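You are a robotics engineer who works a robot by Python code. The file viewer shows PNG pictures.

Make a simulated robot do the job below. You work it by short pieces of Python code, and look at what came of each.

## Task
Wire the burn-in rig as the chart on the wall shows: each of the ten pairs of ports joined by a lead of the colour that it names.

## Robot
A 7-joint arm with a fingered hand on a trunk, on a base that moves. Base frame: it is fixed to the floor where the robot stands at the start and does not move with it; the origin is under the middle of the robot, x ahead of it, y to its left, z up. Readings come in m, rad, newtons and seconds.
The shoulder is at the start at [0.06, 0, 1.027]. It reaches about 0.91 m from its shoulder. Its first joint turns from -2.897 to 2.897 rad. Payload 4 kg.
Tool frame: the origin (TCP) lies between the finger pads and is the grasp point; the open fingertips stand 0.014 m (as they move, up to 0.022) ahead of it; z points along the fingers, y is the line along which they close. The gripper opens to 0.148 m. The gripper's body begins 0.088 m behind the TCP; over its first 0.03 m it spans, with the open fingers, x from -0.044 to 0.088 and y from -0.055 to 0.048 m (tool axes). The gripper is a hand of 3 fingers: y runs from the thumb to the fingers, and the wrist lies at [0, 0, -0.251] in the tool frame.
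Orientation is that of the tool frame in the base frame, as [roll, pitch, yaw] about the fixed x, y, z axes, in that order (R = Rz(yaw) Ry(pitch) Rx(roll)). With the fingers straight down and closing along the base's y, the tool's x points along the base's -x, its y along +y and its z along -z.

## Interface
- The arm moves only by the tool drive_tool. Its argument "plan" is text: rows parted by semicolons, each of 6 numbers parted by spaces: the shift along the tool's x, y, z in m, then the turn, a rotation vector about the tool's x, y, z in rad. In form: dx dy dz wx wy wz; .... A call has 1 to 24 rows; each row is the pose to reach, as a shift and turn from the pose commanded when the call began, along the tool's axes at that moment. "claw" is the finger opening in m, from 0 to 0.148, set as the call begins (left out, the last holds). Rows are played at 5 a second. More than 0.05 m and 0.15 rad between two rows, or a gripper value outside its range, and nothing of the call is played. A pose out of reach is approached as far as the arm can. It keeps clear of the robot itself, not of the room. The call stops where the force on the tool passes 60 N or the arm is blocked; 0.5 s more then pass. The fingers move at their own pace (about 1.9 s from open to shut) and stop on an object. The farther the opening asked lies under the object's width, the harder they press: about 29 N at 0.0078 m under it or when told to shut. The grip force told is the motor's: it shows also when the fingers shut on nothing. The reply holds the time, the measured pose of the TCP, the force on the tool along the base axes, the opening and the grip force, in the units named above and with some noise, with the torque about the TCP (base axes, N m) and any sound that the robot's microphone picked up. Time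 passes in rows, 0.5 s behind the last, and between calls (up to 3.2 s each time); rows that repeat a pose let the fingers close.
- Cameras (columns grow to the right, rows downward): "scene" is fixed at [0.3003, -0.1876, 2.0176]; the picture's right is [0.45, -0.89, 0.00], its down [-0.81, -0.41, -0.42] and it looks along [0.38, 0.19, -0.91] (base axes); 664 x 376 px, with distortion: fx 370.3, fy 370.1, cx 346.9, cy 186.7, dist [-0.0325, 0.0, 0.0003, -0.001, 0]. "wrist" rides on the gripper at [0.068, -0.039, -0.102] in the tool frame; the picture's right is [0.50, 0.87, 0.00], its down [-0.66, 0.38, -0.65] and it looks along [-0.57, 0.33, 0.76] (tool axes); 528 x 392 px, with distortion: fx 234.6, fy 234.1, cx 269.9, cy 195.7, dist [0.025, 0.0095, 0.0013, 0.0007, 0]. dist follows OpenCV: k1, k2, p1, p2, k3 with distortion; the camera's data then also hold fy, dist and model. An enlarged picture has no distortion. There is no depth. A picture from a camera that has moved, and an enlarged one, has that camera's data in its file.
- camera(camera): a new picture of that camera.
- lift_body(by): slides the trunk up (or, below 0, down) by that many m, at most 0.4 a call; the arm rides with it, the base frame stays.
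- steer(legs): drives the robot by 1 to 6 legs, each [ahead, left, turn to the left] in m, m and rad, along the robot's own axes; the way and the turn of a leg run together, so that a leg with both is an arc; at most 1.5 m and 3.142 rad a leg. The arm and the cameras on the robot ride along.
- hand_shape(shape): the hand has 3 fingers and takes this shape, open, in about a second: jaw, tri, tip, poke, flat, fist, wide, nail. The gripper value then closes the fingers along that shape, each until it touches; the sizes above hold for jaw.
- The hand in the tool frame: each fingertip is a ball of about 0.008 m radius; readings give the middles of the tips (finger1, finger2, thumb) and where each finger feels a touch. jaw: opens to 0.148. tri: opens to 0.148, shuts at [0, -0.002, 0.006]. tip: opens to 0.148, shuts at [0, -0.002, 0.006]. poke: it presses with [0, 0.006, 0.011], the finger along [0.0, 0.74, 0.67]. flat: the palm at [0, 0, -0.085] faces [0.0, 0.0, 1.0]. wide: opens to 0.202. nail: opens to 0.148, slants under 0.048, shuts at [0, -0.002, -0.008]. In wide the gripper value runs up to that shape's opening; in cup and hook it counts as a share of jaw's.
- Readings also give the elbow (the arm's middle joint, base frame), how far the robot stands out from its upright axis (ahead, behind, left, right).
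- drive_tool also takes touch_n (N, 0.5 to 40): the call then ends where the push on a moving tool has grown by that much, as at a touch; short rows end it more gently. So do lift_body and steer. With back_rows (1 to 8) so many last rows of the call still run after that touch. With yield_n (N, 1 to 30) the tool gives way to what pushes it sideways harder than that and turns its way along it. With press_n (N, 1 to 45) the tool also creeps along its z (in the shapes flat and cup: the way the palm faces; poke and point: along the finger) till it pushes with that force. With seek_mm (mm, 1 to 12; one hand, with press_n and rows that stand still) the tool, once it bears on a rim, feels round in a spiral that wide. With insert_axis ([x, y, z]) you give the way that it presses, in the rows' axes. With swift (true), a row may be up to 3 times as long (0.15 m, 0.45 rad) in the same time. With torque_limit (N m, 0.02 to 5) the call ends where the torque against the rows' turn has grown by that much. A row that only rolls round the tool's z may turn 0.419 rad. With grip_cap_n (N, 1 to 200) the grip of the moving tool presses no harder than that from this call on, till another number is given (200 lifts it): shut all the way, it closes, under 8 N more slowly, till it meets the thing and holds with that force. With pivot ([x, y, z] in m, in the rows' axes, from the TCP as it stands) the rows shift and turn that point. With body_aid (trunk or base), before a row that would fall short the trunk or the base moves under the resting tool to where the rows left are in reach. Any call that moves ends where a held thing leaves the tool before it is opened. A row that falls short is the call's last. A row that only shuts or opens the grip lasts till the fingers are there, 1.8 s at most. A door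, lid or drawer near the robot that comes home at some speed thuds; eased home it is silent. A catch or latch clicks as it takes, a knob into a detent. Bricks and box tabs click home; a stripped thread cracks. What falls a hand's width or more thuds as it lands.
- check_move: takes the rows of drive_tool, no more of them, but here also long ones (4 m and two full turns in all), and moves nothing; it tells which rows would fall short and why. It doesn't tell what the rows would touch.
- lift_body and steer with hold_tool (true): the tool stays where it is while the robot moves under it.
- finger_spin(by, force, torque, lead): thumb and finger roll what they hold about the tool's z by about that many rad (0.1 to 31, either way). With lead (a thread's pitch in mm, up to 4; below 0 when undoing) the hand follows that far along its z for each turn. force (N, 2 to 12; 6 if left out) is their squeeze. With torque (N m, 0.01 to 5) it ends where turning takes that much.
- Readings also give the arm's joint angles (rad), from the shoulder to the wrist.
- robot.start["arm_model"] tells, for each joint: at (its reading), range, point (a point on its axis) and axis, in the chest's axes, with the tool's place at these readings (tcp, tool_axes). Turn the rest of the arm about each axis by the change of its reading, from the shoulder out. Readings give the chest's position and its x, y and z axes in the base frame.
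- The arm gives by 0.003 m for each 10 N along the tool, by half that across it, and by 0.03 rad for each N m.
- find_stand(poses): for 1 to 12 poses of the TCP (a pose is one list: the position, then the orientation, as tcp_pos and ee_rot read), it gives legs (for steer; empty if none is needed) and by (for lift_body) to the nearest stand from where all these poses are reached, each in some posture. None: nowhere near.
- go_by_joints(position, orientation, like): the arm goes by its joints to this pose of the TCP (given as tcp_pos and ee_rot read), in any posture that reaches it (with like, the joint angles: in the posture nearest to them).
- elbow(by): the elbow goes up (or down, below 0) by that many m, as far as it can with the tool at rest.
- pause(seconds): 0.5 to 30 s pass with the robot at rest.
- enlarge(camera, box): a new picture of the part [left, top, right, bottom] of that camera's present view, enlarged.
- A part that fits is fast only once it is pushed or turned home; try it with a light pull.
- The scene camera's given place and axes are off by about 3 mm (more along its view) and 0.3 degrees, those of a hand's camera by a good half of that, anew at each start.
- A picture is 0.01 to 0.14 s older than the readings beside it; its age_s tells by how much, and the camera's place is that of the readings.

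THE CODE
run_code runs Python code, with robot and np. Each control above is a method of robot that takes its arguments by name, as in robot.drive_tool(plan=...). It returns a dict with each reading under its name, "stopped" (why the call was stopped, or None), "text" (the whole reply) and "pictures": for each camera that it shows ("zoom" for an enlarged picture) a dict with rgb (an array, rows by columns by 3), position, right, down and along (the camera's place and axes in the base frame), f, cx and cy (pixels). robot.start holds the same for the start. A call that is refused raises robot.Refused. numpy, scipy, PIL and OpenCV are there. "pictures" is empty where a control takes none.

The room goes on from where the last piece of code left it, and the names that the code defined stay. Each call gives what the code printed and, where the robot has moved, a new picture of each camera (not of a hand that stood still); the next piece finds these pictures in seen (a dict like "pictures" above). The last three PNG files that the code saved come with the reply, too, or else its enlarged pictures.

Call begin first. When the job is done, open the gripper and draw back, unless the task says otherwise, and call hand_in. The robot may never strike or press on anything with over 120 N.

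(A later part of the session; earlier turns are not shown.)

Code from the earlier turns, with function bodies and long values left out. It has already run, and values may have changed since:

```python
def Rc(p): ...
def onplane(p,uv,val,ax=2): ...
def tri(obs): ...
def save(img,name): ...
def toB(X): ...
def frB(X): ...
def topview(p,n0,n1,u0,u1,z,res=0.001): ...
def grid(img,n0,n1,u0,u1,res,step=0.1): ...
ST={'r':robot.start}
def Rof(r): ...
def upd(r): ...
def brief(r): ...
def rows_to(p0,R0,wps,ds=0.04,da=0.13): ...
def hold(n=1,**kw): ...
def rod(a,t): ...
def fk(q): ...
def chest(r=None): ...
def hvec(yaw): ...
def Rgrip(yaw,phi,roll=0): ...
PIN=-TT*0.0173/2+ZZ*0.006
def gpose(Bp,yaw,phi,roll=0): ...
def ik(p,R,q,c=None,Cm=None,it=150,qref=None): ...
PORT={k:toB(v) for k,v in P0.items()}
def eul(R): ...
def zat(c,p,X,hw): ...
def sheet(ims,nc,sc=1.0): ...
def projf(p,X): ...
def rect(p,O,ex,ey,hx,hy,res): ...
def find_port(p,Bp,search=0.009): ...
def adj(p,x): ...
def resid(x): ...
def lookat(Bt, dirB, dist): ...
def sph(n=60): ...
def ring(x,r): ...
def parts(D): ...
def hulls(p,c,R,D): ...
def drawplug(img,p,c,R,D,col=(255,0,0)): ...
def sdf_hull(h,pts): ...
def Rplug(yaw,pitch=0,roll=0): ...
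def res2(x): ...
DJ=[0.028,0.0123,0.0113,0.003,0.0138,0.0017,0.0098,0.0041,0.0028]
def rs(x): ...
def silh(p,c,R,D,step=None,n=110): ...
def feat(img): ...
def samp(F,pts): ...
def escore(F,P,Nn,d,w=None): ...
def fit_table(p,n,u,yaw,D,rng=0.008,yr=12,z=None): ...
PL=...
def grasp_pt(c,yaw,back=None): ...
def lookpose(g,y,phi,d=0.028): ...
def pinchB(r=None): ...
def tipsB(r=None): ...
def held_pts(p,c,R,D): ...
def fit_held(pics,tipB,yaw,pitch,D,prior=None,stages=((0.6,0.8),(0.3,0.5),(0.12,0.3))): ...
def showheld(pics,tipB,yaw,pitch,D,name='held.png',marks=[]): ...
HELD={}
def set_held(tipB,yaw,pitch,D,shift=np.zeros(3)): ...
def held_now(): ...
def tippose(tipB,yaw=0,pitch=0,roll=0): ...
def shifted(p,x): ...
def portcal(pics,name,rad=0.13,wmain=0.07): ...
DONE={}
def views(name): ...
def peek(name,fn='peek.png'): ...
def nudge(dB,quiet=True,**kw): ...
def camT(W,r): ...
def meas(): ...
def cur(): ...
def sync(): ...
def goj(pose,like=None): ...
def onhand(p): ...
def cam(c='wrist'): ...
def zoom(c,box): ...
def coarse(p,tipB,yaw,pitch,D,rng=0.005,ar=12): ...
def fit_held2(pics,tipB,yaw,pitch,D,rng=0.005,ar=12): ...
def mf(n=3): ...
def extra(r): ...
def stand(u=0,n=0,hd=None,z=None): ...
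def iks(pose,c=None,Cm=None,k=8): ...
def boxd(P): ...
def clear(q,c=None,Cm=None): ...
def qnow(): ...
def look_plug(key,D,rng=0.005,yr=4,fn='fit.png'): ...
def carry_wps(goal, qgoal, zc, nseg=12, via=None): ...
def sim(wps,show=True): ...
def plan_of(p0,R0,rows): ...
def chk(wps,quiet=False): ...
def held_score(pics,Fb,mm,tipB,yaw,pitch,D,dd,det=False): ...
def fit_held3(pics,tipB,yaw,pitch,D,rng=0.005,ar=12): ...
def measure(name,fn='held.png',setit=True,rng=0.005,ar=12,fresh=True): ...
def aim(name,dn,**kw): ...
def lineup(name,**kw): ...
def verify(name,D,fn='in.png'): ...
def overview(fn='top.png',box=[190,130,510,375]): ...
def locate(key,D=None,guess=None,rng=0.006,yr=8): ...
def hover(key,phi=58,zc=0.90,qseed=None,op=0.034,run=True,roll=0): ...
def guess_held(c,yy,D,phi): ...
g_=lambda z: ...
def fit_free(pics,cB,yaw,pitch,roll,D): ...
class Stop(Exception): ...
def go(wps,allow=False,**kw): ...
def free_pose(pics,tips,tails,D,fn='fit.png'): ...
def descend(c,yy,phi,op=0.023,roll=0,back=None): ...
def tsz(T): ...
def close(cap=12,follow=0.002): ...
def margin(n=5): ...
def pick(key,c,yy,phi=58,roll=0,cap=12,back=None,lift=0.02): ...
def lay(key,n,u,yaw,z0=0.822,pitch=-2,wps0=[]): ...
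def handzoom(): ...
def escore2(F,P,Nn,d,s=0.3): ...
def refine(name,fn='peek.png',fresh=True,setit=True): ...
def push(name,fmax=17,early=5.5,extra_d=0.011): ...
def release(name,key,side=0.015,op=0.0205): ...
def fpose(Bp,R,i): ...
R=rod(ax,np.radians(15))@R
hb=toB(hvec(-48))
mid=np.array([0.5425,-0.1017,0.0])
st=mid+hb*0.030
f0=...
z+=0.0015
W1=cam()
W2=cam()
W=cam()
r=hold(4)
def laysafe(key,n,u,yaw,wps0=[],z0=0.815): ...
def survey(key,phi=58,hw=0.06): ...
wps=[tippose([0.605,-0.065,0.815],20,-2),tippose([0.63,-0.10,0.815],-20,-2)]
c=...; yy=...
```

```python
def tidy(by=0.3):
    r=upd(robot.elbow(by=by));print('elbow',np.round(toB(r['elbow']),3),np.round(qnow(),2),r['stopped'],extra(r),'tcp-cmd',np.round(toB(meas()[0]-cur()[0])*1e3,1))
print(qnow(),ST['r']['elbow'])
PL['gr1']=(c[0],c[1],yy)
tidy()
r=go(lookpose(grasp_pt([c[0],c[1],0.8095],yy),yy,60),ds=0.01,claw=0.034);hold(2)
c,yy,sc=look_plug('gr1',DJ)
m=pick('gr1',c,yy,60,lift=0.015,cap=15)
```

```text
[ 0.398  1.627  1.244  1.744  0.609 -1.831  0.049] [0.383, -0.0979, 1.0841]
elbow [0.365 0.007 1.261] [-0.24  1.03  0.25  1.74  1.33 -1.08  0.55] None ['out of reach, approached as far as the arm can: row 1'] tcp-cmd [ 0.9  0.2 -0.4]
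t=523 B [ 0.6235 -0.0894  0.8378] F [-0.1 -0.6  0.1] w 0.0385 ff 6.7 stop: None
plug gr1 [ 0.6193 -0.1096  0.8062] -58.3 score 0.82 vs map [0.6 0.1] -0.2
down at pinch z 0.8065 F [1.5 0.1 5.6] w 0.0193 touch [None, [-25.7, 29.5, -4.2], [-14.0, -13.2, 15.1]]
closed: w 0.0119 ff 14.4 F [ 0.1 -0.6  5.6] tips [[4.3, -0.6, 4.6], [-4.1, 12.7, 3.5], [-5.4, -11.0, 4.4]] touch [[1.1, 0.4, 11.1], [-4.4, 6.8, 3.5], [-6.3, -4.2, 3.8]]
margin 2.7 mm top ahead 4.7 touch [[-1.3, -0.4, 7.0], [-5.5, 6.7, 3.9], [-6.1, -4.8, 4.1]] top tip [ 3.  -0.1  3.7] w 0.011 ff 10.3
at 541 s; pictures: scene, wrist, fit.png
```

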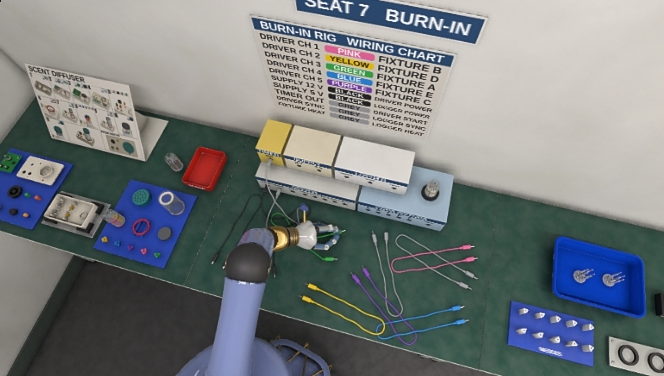

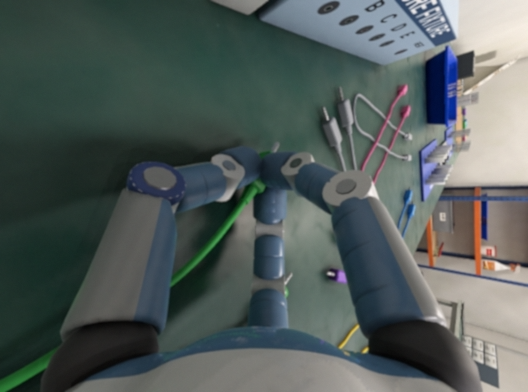

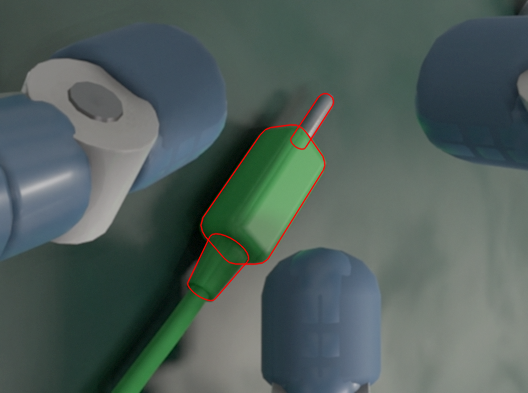

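```python
def lineup(name,**kw):
    r=go(aim(name,-0.012,**kw),ds=0.01,da=0.05,quiet=True)
    r=go(aim(name,-0.005,**kw),ds=0.003,quiet=True)
    for i in range(4):
        if i<2: e,y,pi=refine(name)
        else: e,y,pi=peek(name)
        if np.hypot(e[1],e[2])<0.00045: break
        nudge([-0.002,0,0]);nudge([0.002+min(0,-0.004-e[0]),-e[1],-e[2]])
    return e
name='CH3'
wps=[tippose([0.63,-0.11,0.85],-45,0),tippose([0.65,PORT[name][1],0.85]),tippose(PORT[name]+[-0.052,0,0])]
sim(wps)
if chk(wps):
    r=go(wps,ds=0.015,da=0.07);margin(3)
    res=measure(name)
    assert res[3][0]>0.5 and res[3][2]>0.5
    e=lineup(name)
```

```text
[ 0.605 -0.084  0.852] yaw -45 pitch -0 [-0.3   0.95  0.16  1.99  1.07 -1.11  0.78] 0.0 0.06
[ 0.614 -0.035  0.852] yaw 0 pitch -0 [-0.11  0.9   0.04  2.22 -0.07 -1.09  1.02] 0.0 0.06
[ 0.629 -0.035  0.838] yaw 0 pitch -0 [-0.11  0.95  0.04  2.15 -0.07 -1.07  1.02] 0.0 0.047
every row is in reach
t=545 B [ 0.6275 -0.0342  0.848 ] F [ 0.4 -0.4 -0.2] w 0.0112 ff 10.6 stop: None
margin 1.9 mm top ahead 3.4 touch [[-2.2, 0.2, 6.4], [-5.3, 6.9, 4.2], [-5.4, -5.1, 4.1]] top tip [ 3.  -0.1  3.7] w 0.0111 ff 10.6
wrist shift [ 1.31  0.81 -1.29] ['CH3', 'CH4', 'CH2', 'LPOWER'] scene shift [-0.62  1.2  -0.22] ['DSYNC', 'CH1', 'CH2', 'CH3', 'CH4', 'CH5', 'LPOWER']
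tip-port mm [-52.97   0.82  -1.76] yaw -0.4 pitch -3.8 [0.61 0.53 0.68 0.48] moved in hand [-2.28  0.01 -0.47]
held: tip(t,s,z) [ 4.0796  0.4902 36.9216] ax [0.3858 0.0071 0.9225] phi 67.3
wrist shift [ 2.11  1.28 -1.2 ] ['CH3', 'CH1', 'CH2', 'LPOWER'] scene shift [-0.61  1.23 -0.27] ['5V', 'DSYNC', 'CH1', 'CH2', 'CH3', 'CH4', 'CH5', 'LPOWER']
refine: along ray -0.4, change [-0.39  0.05 -0.03] tip-port [-4.59  0.51  0.05] yaw 0.5 pitch 0.5 [0.56 0.58 0.1  0.63 0.54 0.25]
held: tip(t,s,z) [ 3.8983  0.4374 36.5758] ax [ 0.3944 -0.0018  0.9189] phi 66.8
wrist shift [ 1.77  1.58 -1.87] ['CH3', 'CH1', 'CH2', 'LPOWER'] scene shift [-0.62  1.22 -0.26] ['5V', 'DSYNC', 'CH1', 'CH2', 'CH3', 'CH4', 'CH5', 'LPOWER']
refine: along ray -0.0, change [ 0.11  0.02 -0.1 ] tip-port [-4.81  0.31 -0.77] yaw 0.7 pitch 0.6 [0.58 0.58 0.1  0.65 0.55 0.25]
held: tip(t,s,z) [ 3.8475  0.4223 36.7205] ax [ 0.3961 -0.0046  0.9182] phi 66.7
wrist shift [ 1.58  1.67 -1.22] ['CH3', 'CH1', 'CH2', 'LPOWER'] scene shift [-0.62  1.23 -0.27] ['5V', 'DSYNC', 'CH1', 'CH2', 'CH3', 'CH4', 'CH5', 'LPOWER']
tip-port mm [-5.    0.1   0.64] yaw 0.7 pitch 0.6
wrist shift [ 1.54  1.59 -1.23] ['CH3', 'CH1', 'CH2', 'LPOWER'] scene shift [-0.62  1.23 -0.27] ['5V', 'DSYNC', 'CH1', 'CH2', 'CH3', 'CH4', 'CH5', 'LPOWER']
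tip-port mm [-5.04 -0.09 -0.01] yaw 0.7 pitch 0.6
at 555 s; pictures: scene, wrist, held.png, peek.png
```

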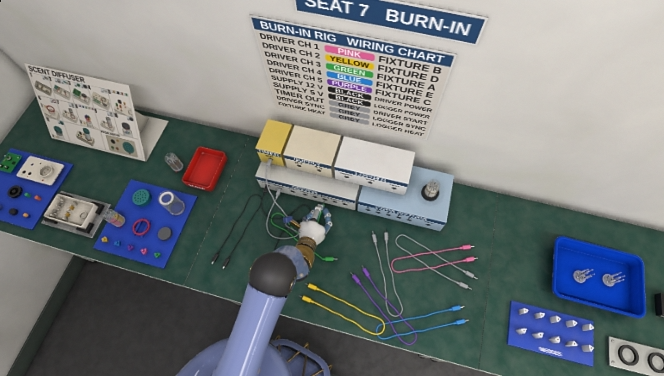

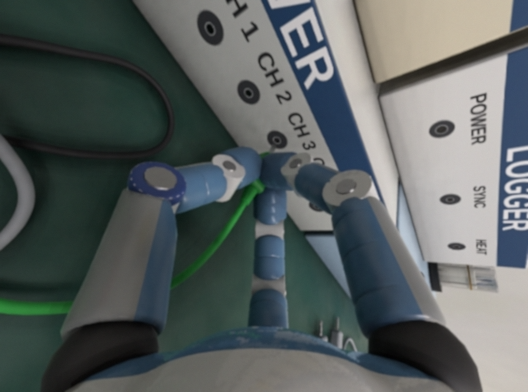

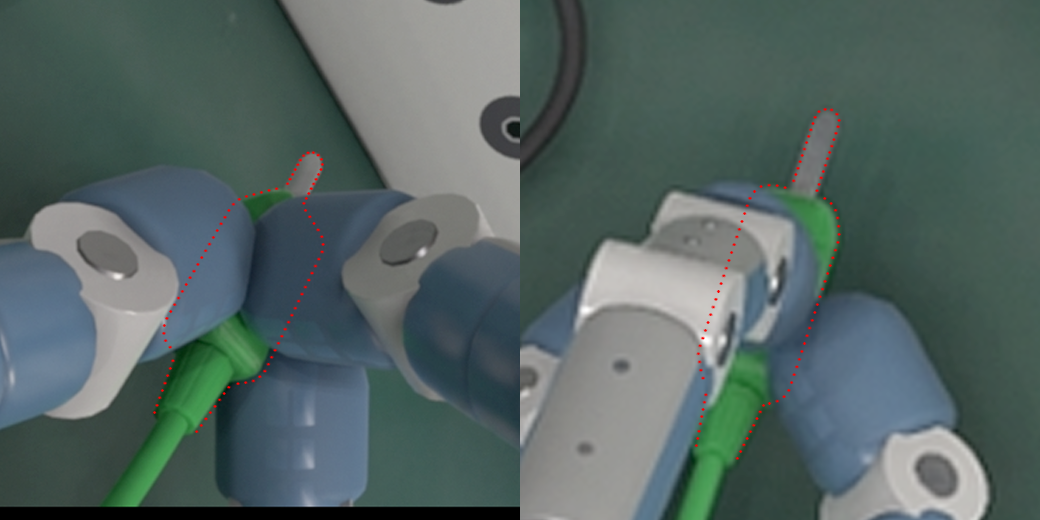

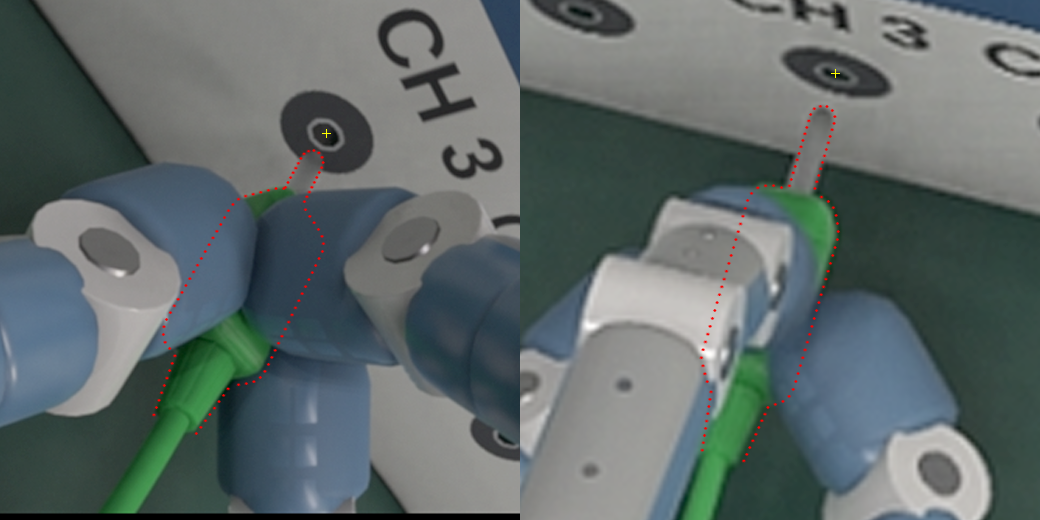

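```python
snap,f=push(name)
if snap: release(name,'gr1')
else: peek(name)
```

```text
>> ['heard: snap']
0.5:-0.1/-0.1/0.1(11) 2.0:-0.3/0.1/-0.3(10) 3.5:0.7/-0.0/-0.0(11) 5.0:2.0/-0.1/0.5(10) 6.5:3.4/-0.1/0.4(15) 8.0:4.3/-0.1/0.8(15) 9.5:3.0/0.1/0.6(15) 11.0:4.4/0.2/0.8(14) 12.5:6.4/0.3/1.1(15) 14.0:8.4/0.1/1.3(15) 15.5:9.9/0.1/1.2(16) 17.0:12.0/-0.6/1.8(15) 18.5:9.0/0.1/1.6(15)
SNAP ff 15.3 [[-3.5, -0.6, 5.3], [-5.1, 6.8, 3.9], [-6.0, -5.3, 3.9]]
seat force [-8.8 -0.1  1.5]
open [-0.  -0.1 -0.2] 0.0218 None
at 583 s; pictures: scene, wrist, in.png
```

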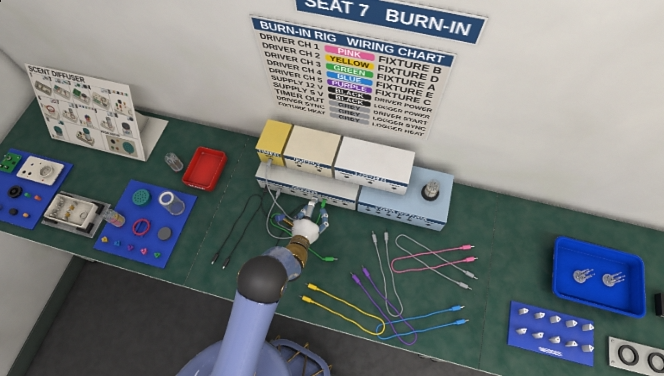

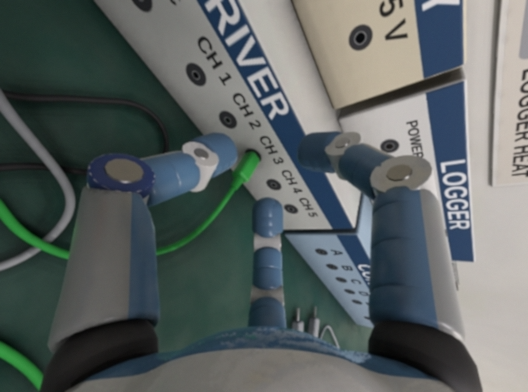

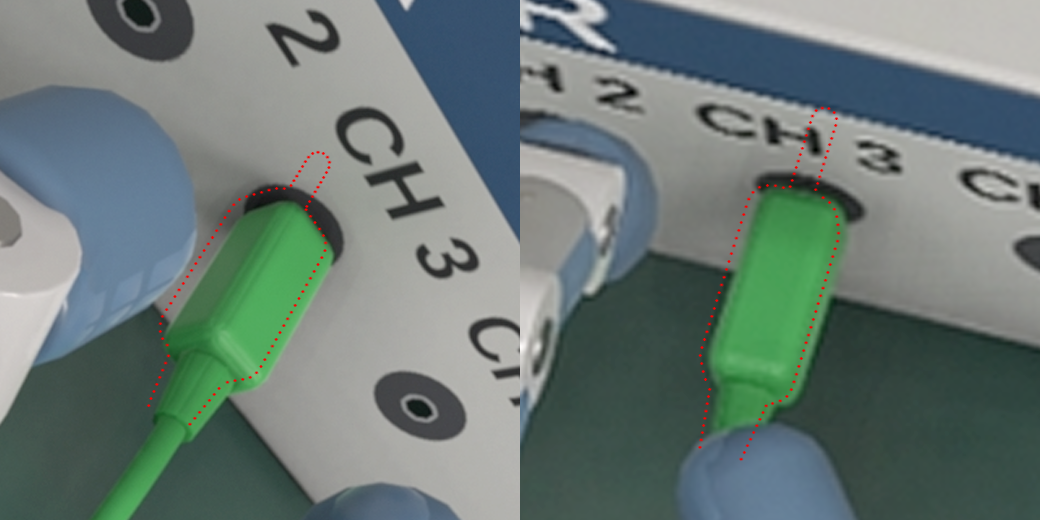

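```python
r=go(gpose([0.58,0.05,0.93],-30,55))
z,c,yy,sc=locate('gr2');save(drawplug(g_(z),z,frB(c),Rplug(yy),DJ),'b.png')
if hover('gr2',phi=58,zc=0.92,qseed=[-0.24,1.03,0.25,1.74,1.33,-1.08,0.55]):
    tidy()
    c,yy,sc=look_plug('gr2',DJ)
    assert sc>0.6
    m=pick('gr2',c,yy,58,lift=0.015,cap=15,back=0.0075)
```

```text
t=585 B [0.581  0.0505 0.9412] F [-0.2  0.2  1. ] w 0.041 ff 0.0 stop: None
scene gr2 [ 0.5261 -0.1065  0.8062] -76.1 0.85
q goal [-0.42  0.88  0.09  1.9   1.78 -1.12  0.65] 5.92726739701038e-06 {'wrist': 0.092, 'fore': 0.092, 'palm': 0.027, 'cam': 0.085}
every row is in reach
least clearance 0.047
t=589 B [ 0.5368 -0.0892  0.8391] F [ 0.2 -0.6  0.6] w 0.0346 ff 0.1 stop: None
[-0.42  1.01  0.11  1.8   1.75 -1.13  0.68]
elbow [0.356 0.052 1.267] [-0.42  1.01  0.11  1.8   1.75 -1.13  0.68] None ['out of reach, approached as far as the arm can: row 1'] tcp-cmd [ 0.   0.8 -2.7]
plug gr2 [ 0.5255 -0.1066  0.8062] -76.5 score 0.83 vs map [-0.7 -0.1] -0.4
down at pinch z 0.8075 F [0.4 0.4 3.8] w 0.0186 touch [None, [-14.9, 17.4, 11.1], [-12.7, -12.9, 15.3]]
closed: w 0.0103 ff 15.5 F [ 1.  -0.6  3.4] tips [[4.9, 0.3, 4.1], [-4.9, 11.6, 5.4], [-6.6, -10.4, 5.7]] touch [[1.7, 1.7, 11.0], [-5.2, 7.2, 4.8], [-5.2, -5.1, 5.5]]
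margin 2.1 mm top ahead 3.3 touch [[-2.5, 0.2, 6.9], [-5.3, 6.5, 5.2], [-6.4, -5.5, 4.6]] top tip [3.1 0.3 3.7] w 0.0112 ff 10.5
at 606 s; pictures: scene, wrist, b.png, fit.png
```

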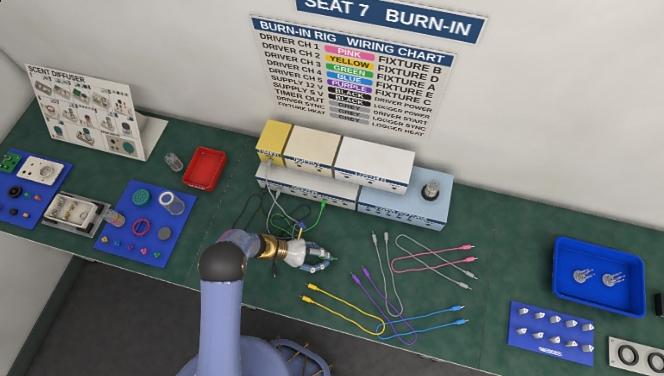

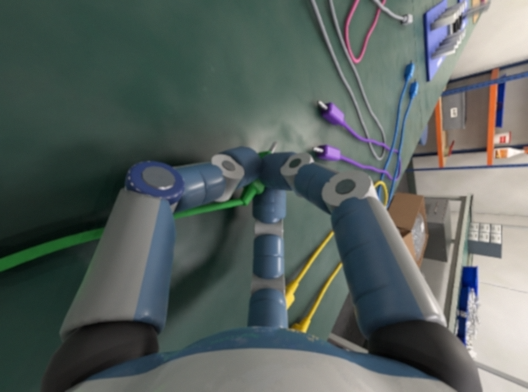

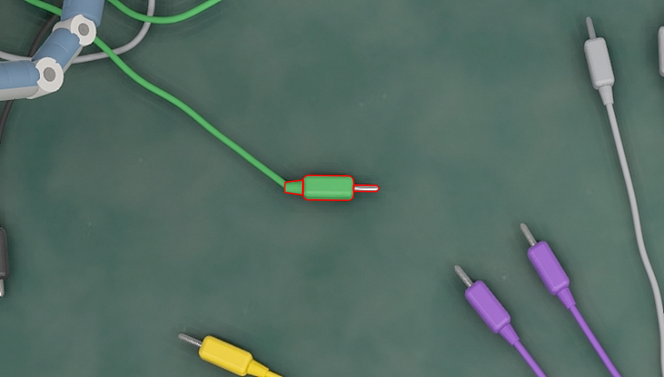

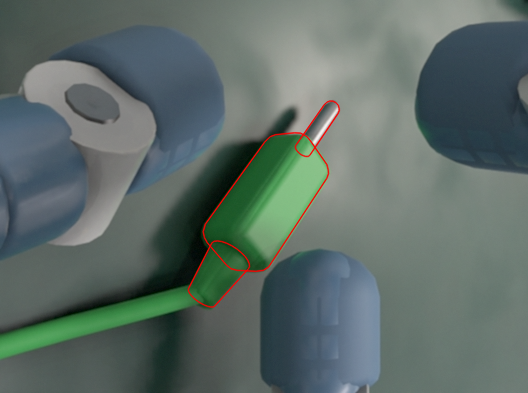

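```python
def toport(name,wps,rng=0.005,dn=-0.052,dz=0.0,**kw):
    wps=list(wps)+[tippose(PORT[name]+[dn,0,dz],**kw)]
    w=sim(wps,False);print('least clearance',w)
    assert chk(wps) and w>0.01
    r=go(wps,ds=0.015,da=0.07);margin(3);print(np.round(qnow(),2))
    res=measure(name,rng=rng)
    return res
name='A'
res=toport(name,[tippose([0.55,-0.15,0.84],-60,0),tippose([0.62,-0.18,0.84],-15,0)])
assert res[3][0]>0.5 and res[3][2]>0.5
e=lineup(name)
```

```text
least clearance 0.045
every row is in reach
t=611 B [ 0.6302 -0.1891  0.8462] F [-0.5  1.3  0.2] w 0.0108 ff 10.5 stop: None
margin 1.7 mm top ahead 2.0 touch [[-2.8, 0.3, 5.9], [-4.5, 6.3, 5.1], [-6.1, -6.1, 4.7]] top tip [ 1.4 -0.7  2.8] w 0.0103 ff 10.5
[ 0.01  1.01 -0.28  2.   -0.5  -1.07  1.36]
wrist shift [ 0.29  1.77 -1.17] ['A', 'B', 'LHEAT'] scene shift [-0.19  0.52  0.02] ['A', 'B', 'C', 'D', 'LHEAT', 'CH4', 'CH5']
tip-port mm [-52.97   1.27  -4.08] yaw 0.9 pitch -3.8 [0.58 0.45 0.73 0.22] moved in hand [-1.26 -0.5  -2.92]
held: tip(t,s,z) [ 2.3471  0.9974 38.9238] ax [ 0.3854 -0.0157  0.9226] phi 67.3
wrist shift [ 1.58  1.97 -1.71] ['A', 'LHEAT'] scene shift [-0.13  0.42  0.17] ['A', 'B', 'C', 'D', 'LHEAT', 'LSYNC', 'CH4', 'CH5']
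refine: along ray -0.8, change [-0.56  0.3   0.13] tip-port [-4.27  0.49 -0.41] yaw -0.3 pitch -0.4 [0.53 0.49 0.09 0.65 0.33 0.26]
held: tip(t,s,z) [ 2.2508  0.7095 38.3518] ax [ 0.3793 -0.0101  0.9252] phi 67.7
wrist shift [ 0.6   1.23 -0.96] ['A', 'LHEAT'] scene shift [-0.13  0.44  0.18] ['A', 'B', 'C', 'D', 'LHEAT', 'LSYNC', 'CH4', 'CH5']
refine: along ray -0.0, change [-0.27  0.05 -0.07] tip-port [-5.52 -0.69  0.68] yaw -0.3 pitch -0.5 [0.56 0.48 0.09 0.64 0.33 0.25]
held: tip(t,s,z) [ 2.0825  0.6673 38.1278] ax [ 0.3766 -0.0112  0.9263] phi 67.9
wrist shift [ 1.18  1.72 -0.94] ['A', 'LHEAT'] scene shift [-0.13  0.41  0.17] ['A', 'B', 'C', 'D', 'LHEAT', 'LSYNC', 'CH4', 'CH5']
tip-port mm [-4.94  0.48  0.02] yaw -0.3 pitch -0.5
wrist shift [ 1.01  2.07 -1.6 ] ['A', 'LHEAT'] scene shift [-0.13  0.42  0.17] ['A', 'B', 'C', 'D', 'LHEAT', 'LSYNC', 'CH4', 'CH5']
tip-port mm [-5.11  0.35 -0.66] yaw -0.3 pitch -0.5
at 621 s; pictures: scene, wrist, held.png, peek.png
```

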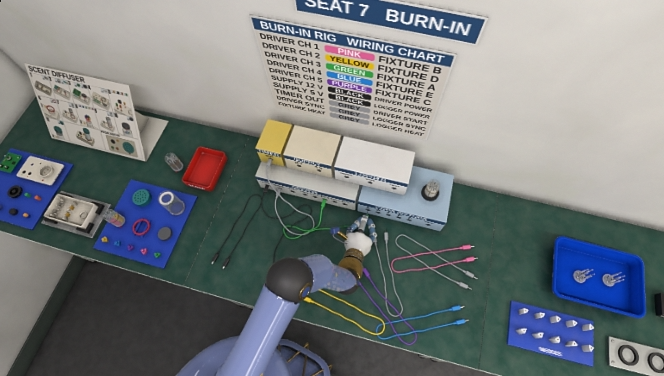

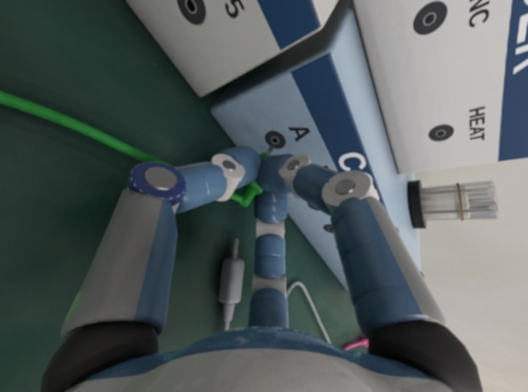

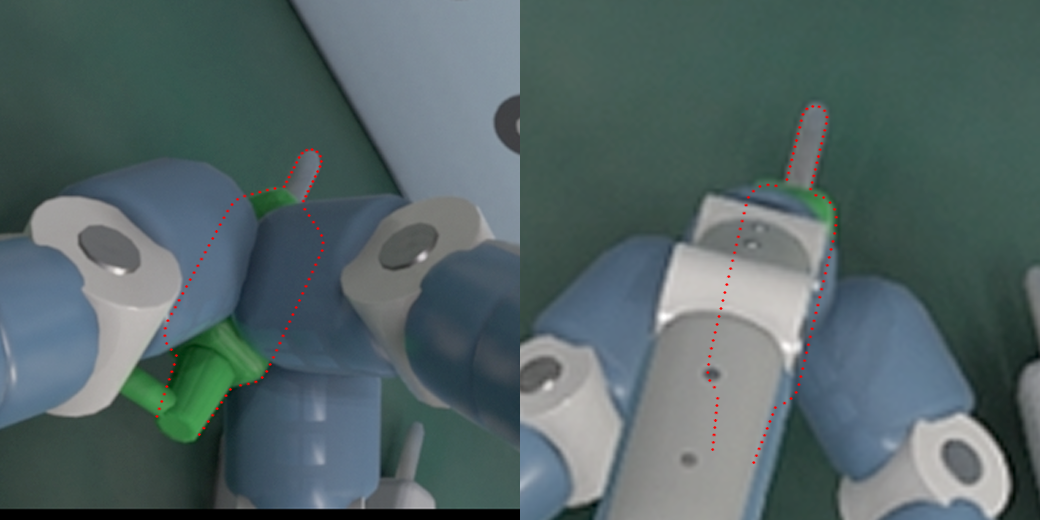

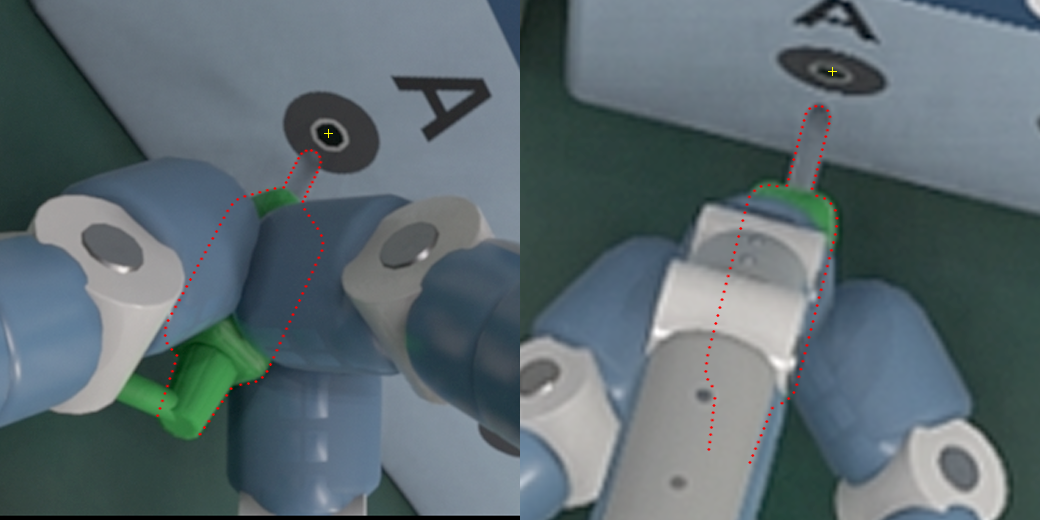

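```python
def lineup(name,**kw):
    r=go(aim(name,-0.012,**kw),ds=0.01,da=0.05,quiet=True)
    r=go(aim(name,-0.005,**kw),ds=0.003,quiet=True)
    for i in range(5):
        if i<2: e,y,pi=refine(name)
        else: e,y,pi=peek(name)
        if np.hypot(e[1],e[2])<0.0005 or i==4: break
        nudge([-0.002,0,0]);nudge([0.002+min(0,-0.0035-e[0]),-0.6*e[1],-0.6*e[2]])
    return e
def finish(name,key,e=None,**kw):
    if e is None: e,y,pi=peek(name,None)
    assert np.hypot(e[1],e[2])<0.0009
    snap,f=push(name,**kw)
    if snap: release(name,key)
    else: peek(name)
    return snap
finish(name,'gr2')
```

```text
wrist shift [ 0.92  1.28 -1.49] ['A', 'LHEAT'] scene shift [-0.13  0.43  0.17] ['A', 'B', 'C', 'D', 'LHEAT', 'LSYNC', 'CH4', 'CH5']
tip-port mm [-5.2  -0.79  0.11] yaw -0.3 pitch -0.5
>> ['heard: snap']
0.5:0.1/0.1/-0.4(10) 2.0:1.1/0.9/0.1(11) 3.5:2.2/0.5/0.6(15) 5.0:3.0/0.5/0.5(15) 6.5:2.6/0.3/1.4(16) 8.0:3.1/0.5/0.9(15) 9.5:5.2/0.1/1.6(15) 11.0:6.5/1.4/2.5(15) 12.5:8.9/1.1/2.6(15) 14.0:10.5/1.1/2.2(15) 15.5:11.4/0.8/3.4(15) 17.0:8.7/0.6/3.3(15)
SNAP ff 14.9 [[-2.5, 3.1, 7.8], [-4.4, 5.8, 3.7], [-5.5, -4.8, 4.6]]
seat force [-9.1  0.8  2.8]
open [-0.2 -0.3 -0. ] 0.0209 None
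at 645 s; pictures: scene, wrist, in.png
```

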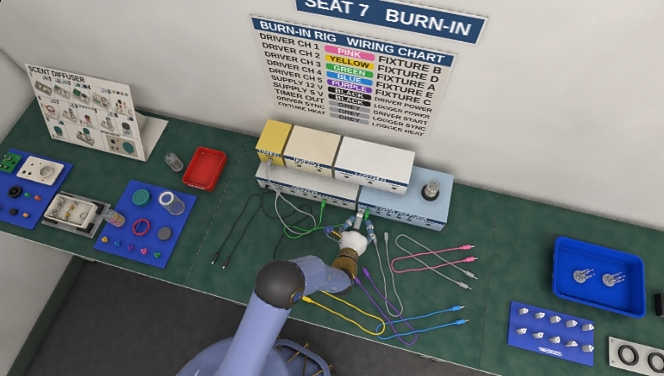

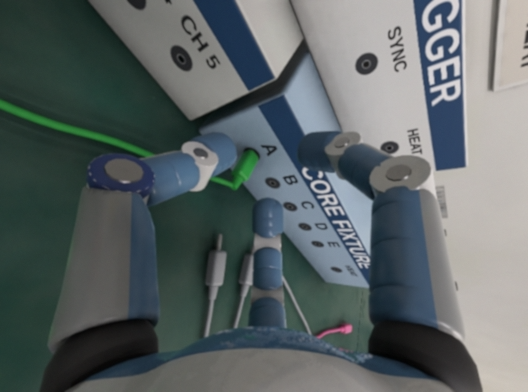

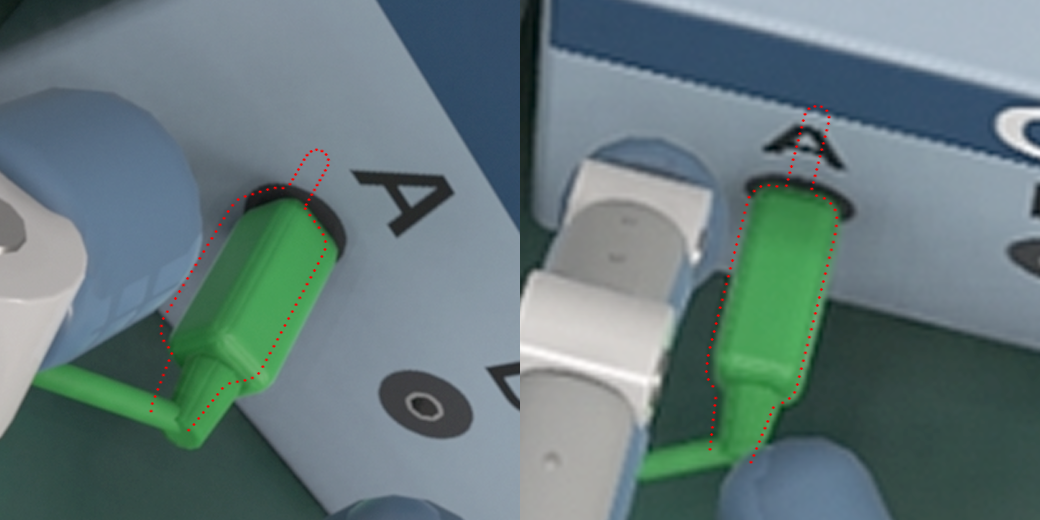

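```python
r=go([gpose([0.60,-0.12,0.97],0,55),gpose([0.56,0.30,1.0],0,50)]);tidy()
overview()
a=zoom('scene',[350,290,440,350]);save(g_(a),'a.png')
b=zoom('scene',[265,195,385,265]);save(g_(b),'b.png')
```

```text
t=649 B [0.56   0.2995 1.0129] F [-0.3 -0.1  0.4] w 0.0409 ff 0.1 stop: None
elbow [0.114 0.218 1.358] [-1.67  0.7  -0.88  1.9  -0.74  0.16  2.62] None ['out of reach, approached as far as the arm can: row 1'] tcp-cmd [ 0.7 -2.6  1.9]
at 651 s; pictures: scene, wrist, top.png, a.png, b.png
```

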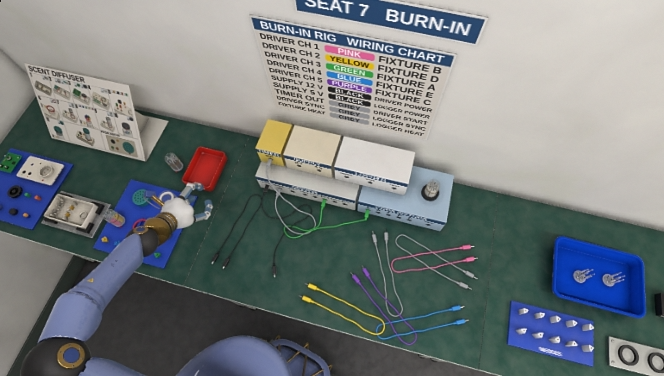

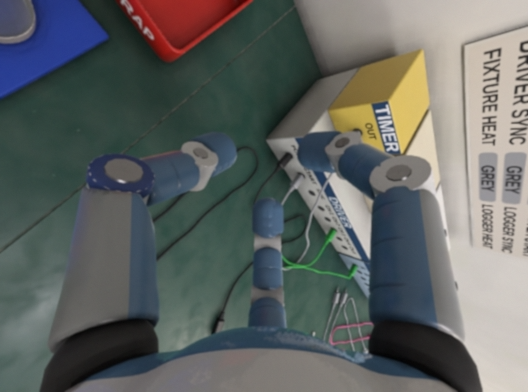

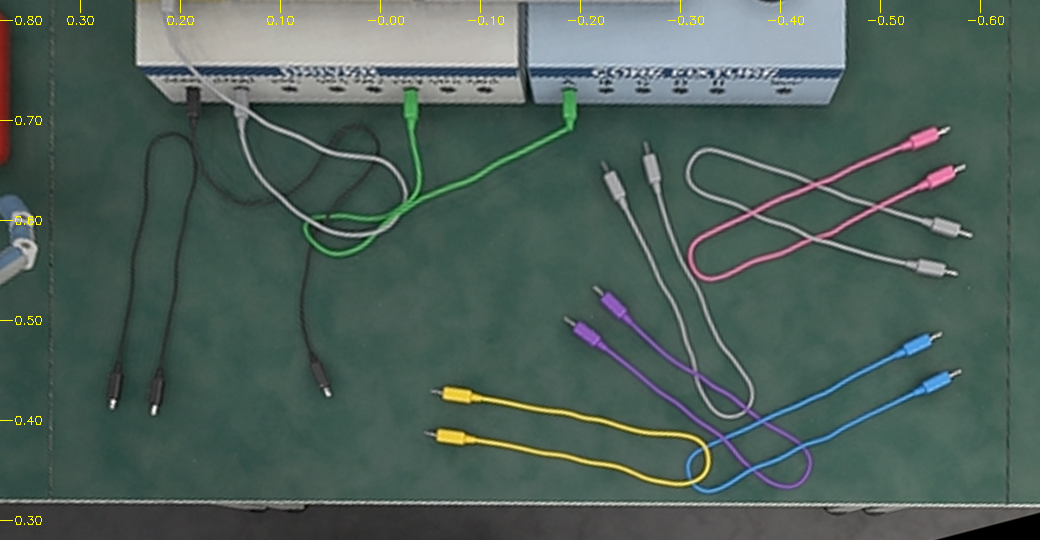

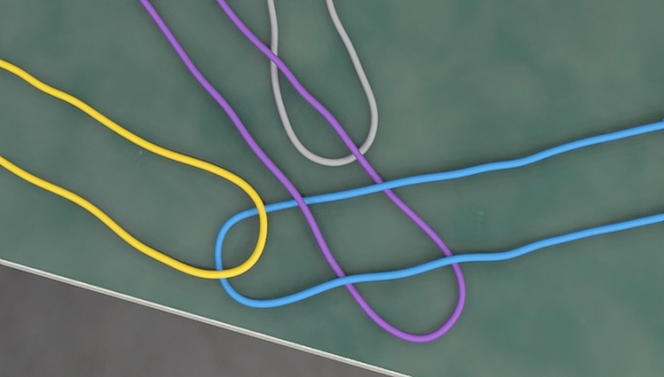

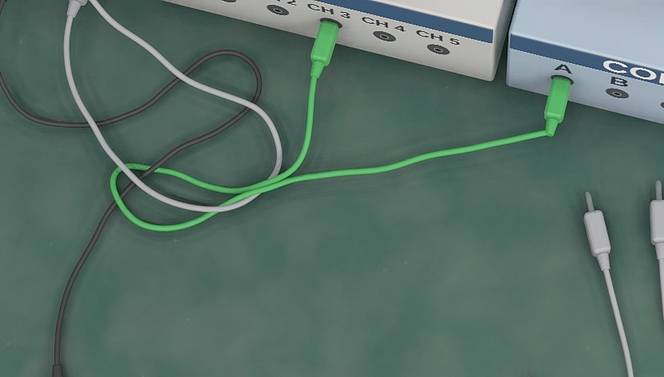

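```python
r=hold(5,claw=0.12);r=hold(2);ST['tips']=r['fingertips']
R=Rgrip(0,-15);print(toB(np.array(ST['tips'])@R.T))
pose=fpose([0.60,0.06,1.0],R,0);q,e=ik(*pose,[-0.3,0.5,0,1.6,0,1.2,1.0]);print(q,e,clear(q))
r=go(gpose([0.50,0.2,1.05],0,25))
r=goj(pose,q)
r=go(fpose([0.635,0.055,0.87],R,0),ds=0.02);upd(robot.pause(seconds=0.5));W1=cam()
r=go(fpose([0.635,0.055,0.82],R,0),ds=0.005,touch_n=3);upd(robot.pause(seconds=0.5));print(r.get('touch'))
```

```text
[[ 0.0643 -0.0008 -0.0234]
 [-0.0334 -0.0582  0.0023]
 [-0.0344  0.0585  0.0033]]
[-0.3424  0.6583  0.0043  1.3234  0.0328  1.4196  1.1729] 1.3607451325911324e-07 {'wrist': 0.278, 'fore': 0.278, 'palm': 0.212, 'cam': 0.193}
t=656 B [0.5048 0.199  1.0588] F [-0.2 -0.6 -0.8] w 0.1189 ff 0.1 stop: None
t=657 B [0.5365 0.0614 1.0242] F [0.1 0.6 0.2] w 0.1189 ff 0.0 stop: None
[-0.358  0.661 -0.024  1.314  0.054  1.428  1.159]
t=659 B [0.5716 0.0549 0.8931] F [-0.8  0.2 -0.2] w 0.1189 ff 0.0 stop: None
t=662 B [0.571  0.0552 0.8433] F [ 0.3  0.  -0.2] w 0.1189 ff 0.0 stop: None
None
at 663 s; pictures: scene, wrist
```

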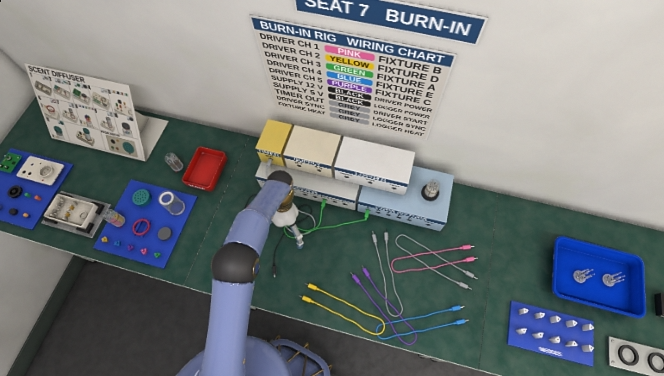

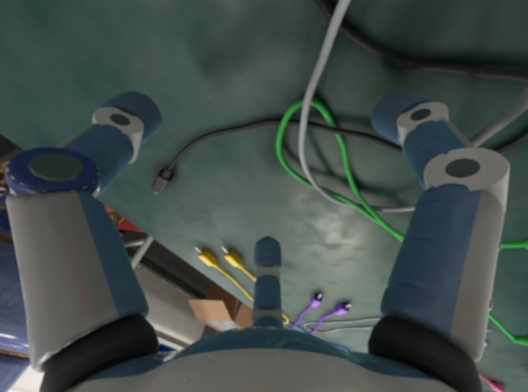

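```python
r=go([fpose([0.63,0.07,0.8145],R,0),fpose([0.605,0.105,0.8145],R,0),fpose([0.585,0.115,0.8125],R,0),fpose([0.515,0.14,0.8115],R,0)],ds=0.008,touch_n=4)
W1=cam()
r=nudge([0.012,0,0],ds=0.004);r=nudge([0,0,0.1],ds=0.02)
r=go(gpose([0.50,0.30,1.0],0,20))
overview();save(W1['rgb'],'a.png')
```

```text
>> ["stopped in row 21: the force on the tool changed by as much as was asked; the commanded pose now lies on the row's line, as far along as the tool got"]
t=669 B [0.4719 0.1336 0.8349] F [ 2.9 -0.  -0.1] w 0.1204 ff 0.0 stop: stopped in row 21: the force on the tool changed by as much as was asked; the commanded pose now lies on the row's line, as far along as the tool got
>> ['heard: pop']
t=673 B [0.5052 0.3015 1.0089] F [ 1.1 -0.6 -0.1] w 0.1133 ff 0.0 stop: None
at 673 s; pictures: scene, wrist, top.png, a.png
```

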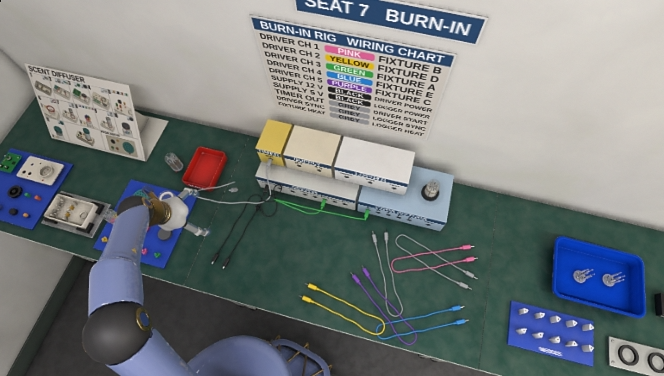

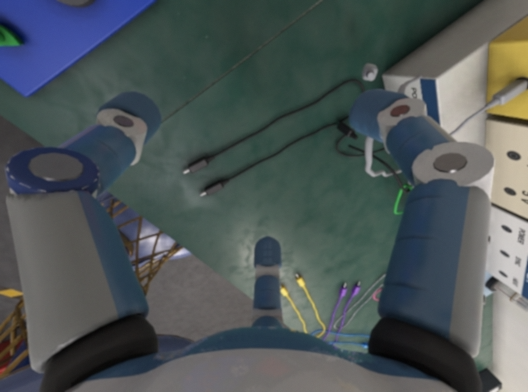

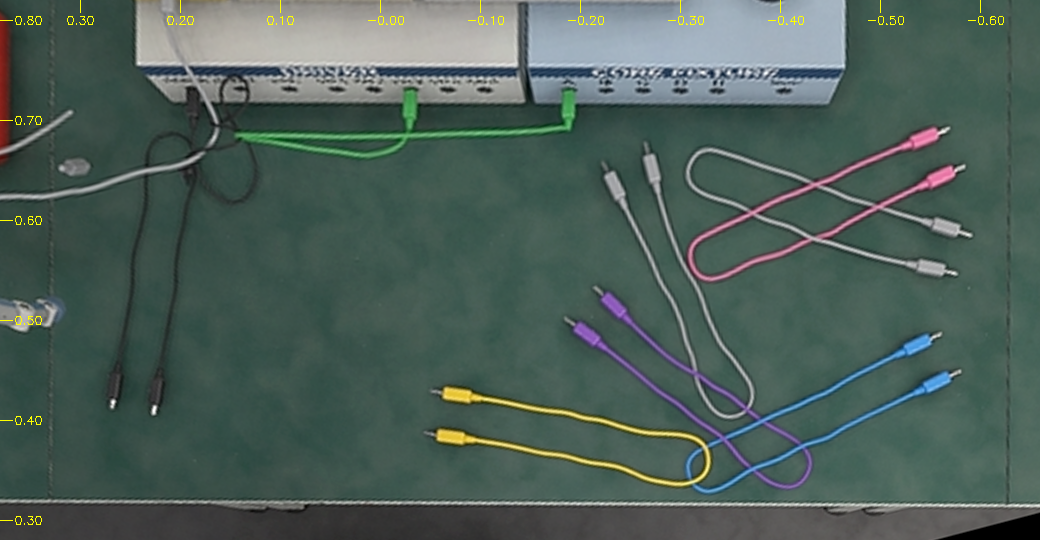

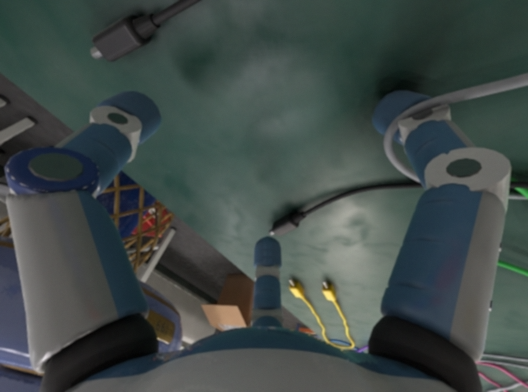

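```python
del DONE['START']
r=upd(robot.pause(seconds=3));print(r['text'])
a=zoom('scene',[165,150,305,240]);save(g_(a),'a.png')
b=zoom('wrist',[300,30,528,230]);save(g_(b),'b.png')
```

```text
time: 679.4
tcp_pos: [0.4306, 0.3985, 1.008]
ee_rot: [2.968, -0.299, 0.764]
contact_force: [0.4, -0.3, -0.8]
mean force: [0.15, -0.1, -0.22]
wrist_torque: [0.02, 0.0, -0.07]
width: 0.1199
finger_force: 0.2
shape: tri
fingertips: [[0.059, 0.0349, 0.006], [-0.0589, 0.034, 0.0057], [-0.0003, -0.0677, 0.0057]]
joint angles: [-1.026, 0.489, -0.136, 1.688, -0.237, 0.712, 1.909]
elbow: [0.1631, 0.1605, 1.3969]
trunk travel left (down, up): [-0.552, 0.038]
robot x, y, heading: [0.0025, -0.0014, 0.005]
stands out: [0.507, 0.285, 0.495, 0.261]
chest position: [0.0008, 0.001, 1.116]
chest axes: [[1.0, 0.0, -0.0001], [0.0, 1.0, -0.0002], [0.0001, 0.0002, 1.0]]
at 679 s; pictures: scene, wrist, a.png, b.png
```

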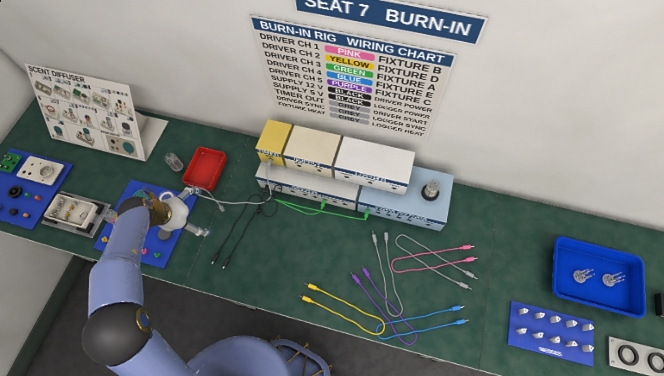

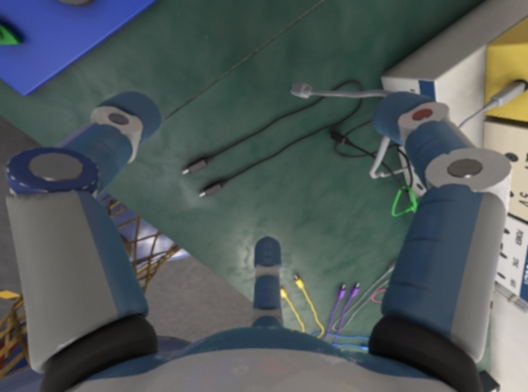

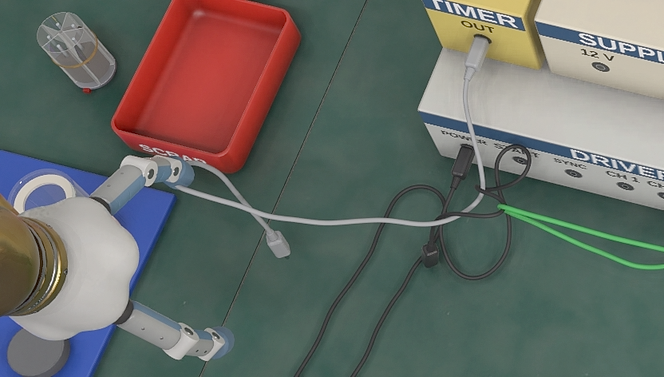

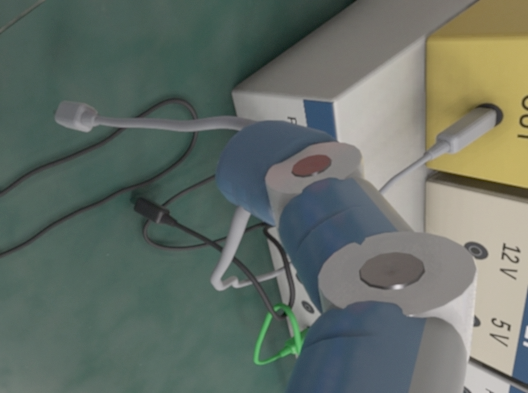

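```python
a=zoom('scene',[240,172,310,222]);save(g_(a),'a.png')
b=zoom('wrist',[350,110,438,220]);save(g_(b),'b.png')
print(tipsB())
```

```text
[[0.5711 0.2988 1.0255]
 [0.4747 0.2405 0.9909]
 [0.4742 0.3578 0.9914]]
at 679 s; pictures: a.png, b.png
```

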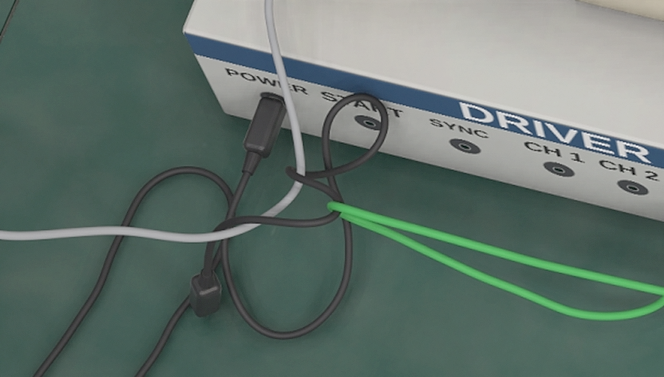

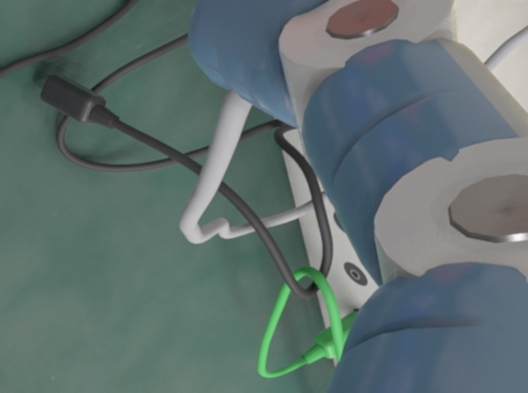

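```python
for k,(p,q) in {'greenU':((330,207),(308,272)),'blackkink':((289,172),(278,127)),'k2b boot':((208,270),(115,120)),'k2b body':((205,296),(72,96)),'black apex':((338,212),(303,293))}.items():
    X,e=tri([(a,p),(b,q)]);print(k,toB(X),np.round(e,4))
def epi(pa,uv,pb,poly,z0=0.80,z1=1.03):
    zs_=np.arange(z0,z1,0.0005);X=np.array([onplane(pa,uv,z) for z in zs_]);q=projf(pb,X)
    P=np.concatenate([np.linspace(poly[i],poly[i+1],40) for i in range(len(poly)-1)]);d=np.linalg.norm(q[:,None]-P[None],axis=2).min(1);i=d.argmin();return np.round(toB(X[i]),3),round(d[i],1)
gpoly=np.array([(240,95),(215,160),(185,230),(195,240),(222,222),(228,232),(270,222),(310,208)],float)
for uv in [(280,70),(292,120),(300,170),(295,195),(265,220),(220,236),(120,231),(10,237)]: print('grey',uv,epi(a,uv,b,gpoly))
bpoly=np.array([(115,120),(190,160),(235,198),(270,240),(295,290)],float)
for uv in [(212,245),(235,222),(270,221),(310,222)]: print('black',uv,epi(a,uv,b,bpoly))
```

```text
greenU [0.6468 0.1078 0.9101] [0.0003 0.0003]
blackkink [0.6723 0.1432 0.8738] [0.0014 0.0014]
k2b boot [0.6266 0.1711 0.8467] [0.0009 0.0009]
k2b body [0.6229 0.1766 0.8225] [0.0019 0.0019]
black apex [0.6429 0.1024 0.9127] [0.0012 0.0012]
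grey (280, 70) (array([0.719, 0.165, 0.87 ]), np.float64(151.5))
grey (292, 120) (array([0.701, 0.155, 0.86 ]), np.float64(77.2))
grey (300, 170) (array([0.682, 0.146, 0.849]), np.float64(9.6))
grey (295, 195) (array([0.668, 0.143, 0.854]), np.float64(0.5))
grey (265, 220) (array([0.647, 0.146, 0.872]), np.float64(0.3))
grey (220, 236) (array([0.623, 0.151, 0.906]), np.float64(0.6))
grey (120, 231) (array([0.608, 0.185, 0.926]), np.float64(0.4))
grey (10, 237) (array([0.582, 0.214, 0.963]), np.float64(4.8))
black (212, 245) (array([0.63 , 0.166, 0.868]), np.float64(0.2))
black (235, 222) (array([0.635, 0.151, 0.893]), np.float64(0.6))
black (270, 221) (array([0.642, 0.139, 0.886]), np.float64(0.3))
black (310, 222) (array([0.649, 0.124, 0.878]), np.float64(0.4))
at 679 s; pictures: none, as the robot has not moved
```

```python
ST['tips']=ST['r']['fingertips']
wps=[fpose([0.585,0.295,0.97],Rgrip(0,10),0),fpose([0.595,0.295,0.93],Rgrip(0,5),0)]
sim(wps)
if chk(wps):
    r=go(wps,ds=0.008,da=0.04,touch_n=4);upd(robot.pause(seconds=1.5))
    a=zoom('scene',[175,160,305,250]);save(g_(a),'a.png')
```

```text
[0.509 0.296 0.957] yaw -0 pitch -80 [-0.89  0.63 -0.06  1.54 -0.09  0.82  1.74] 0.0 0.162
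[0.518 0.296 0.923] yaw 0 pitch -85 [-0.83  0.75 -0.03  1.44 -0.04  0.88  1.68] 0.0 0.131
every row is in reach
t=683 B [0.5246 0.2949 0.9299] F [ 0.3 -0.3 -0.5] w 0.12 ff 0.0 stop: None
at 685 s; pictures: scene, wrist, a.png
```

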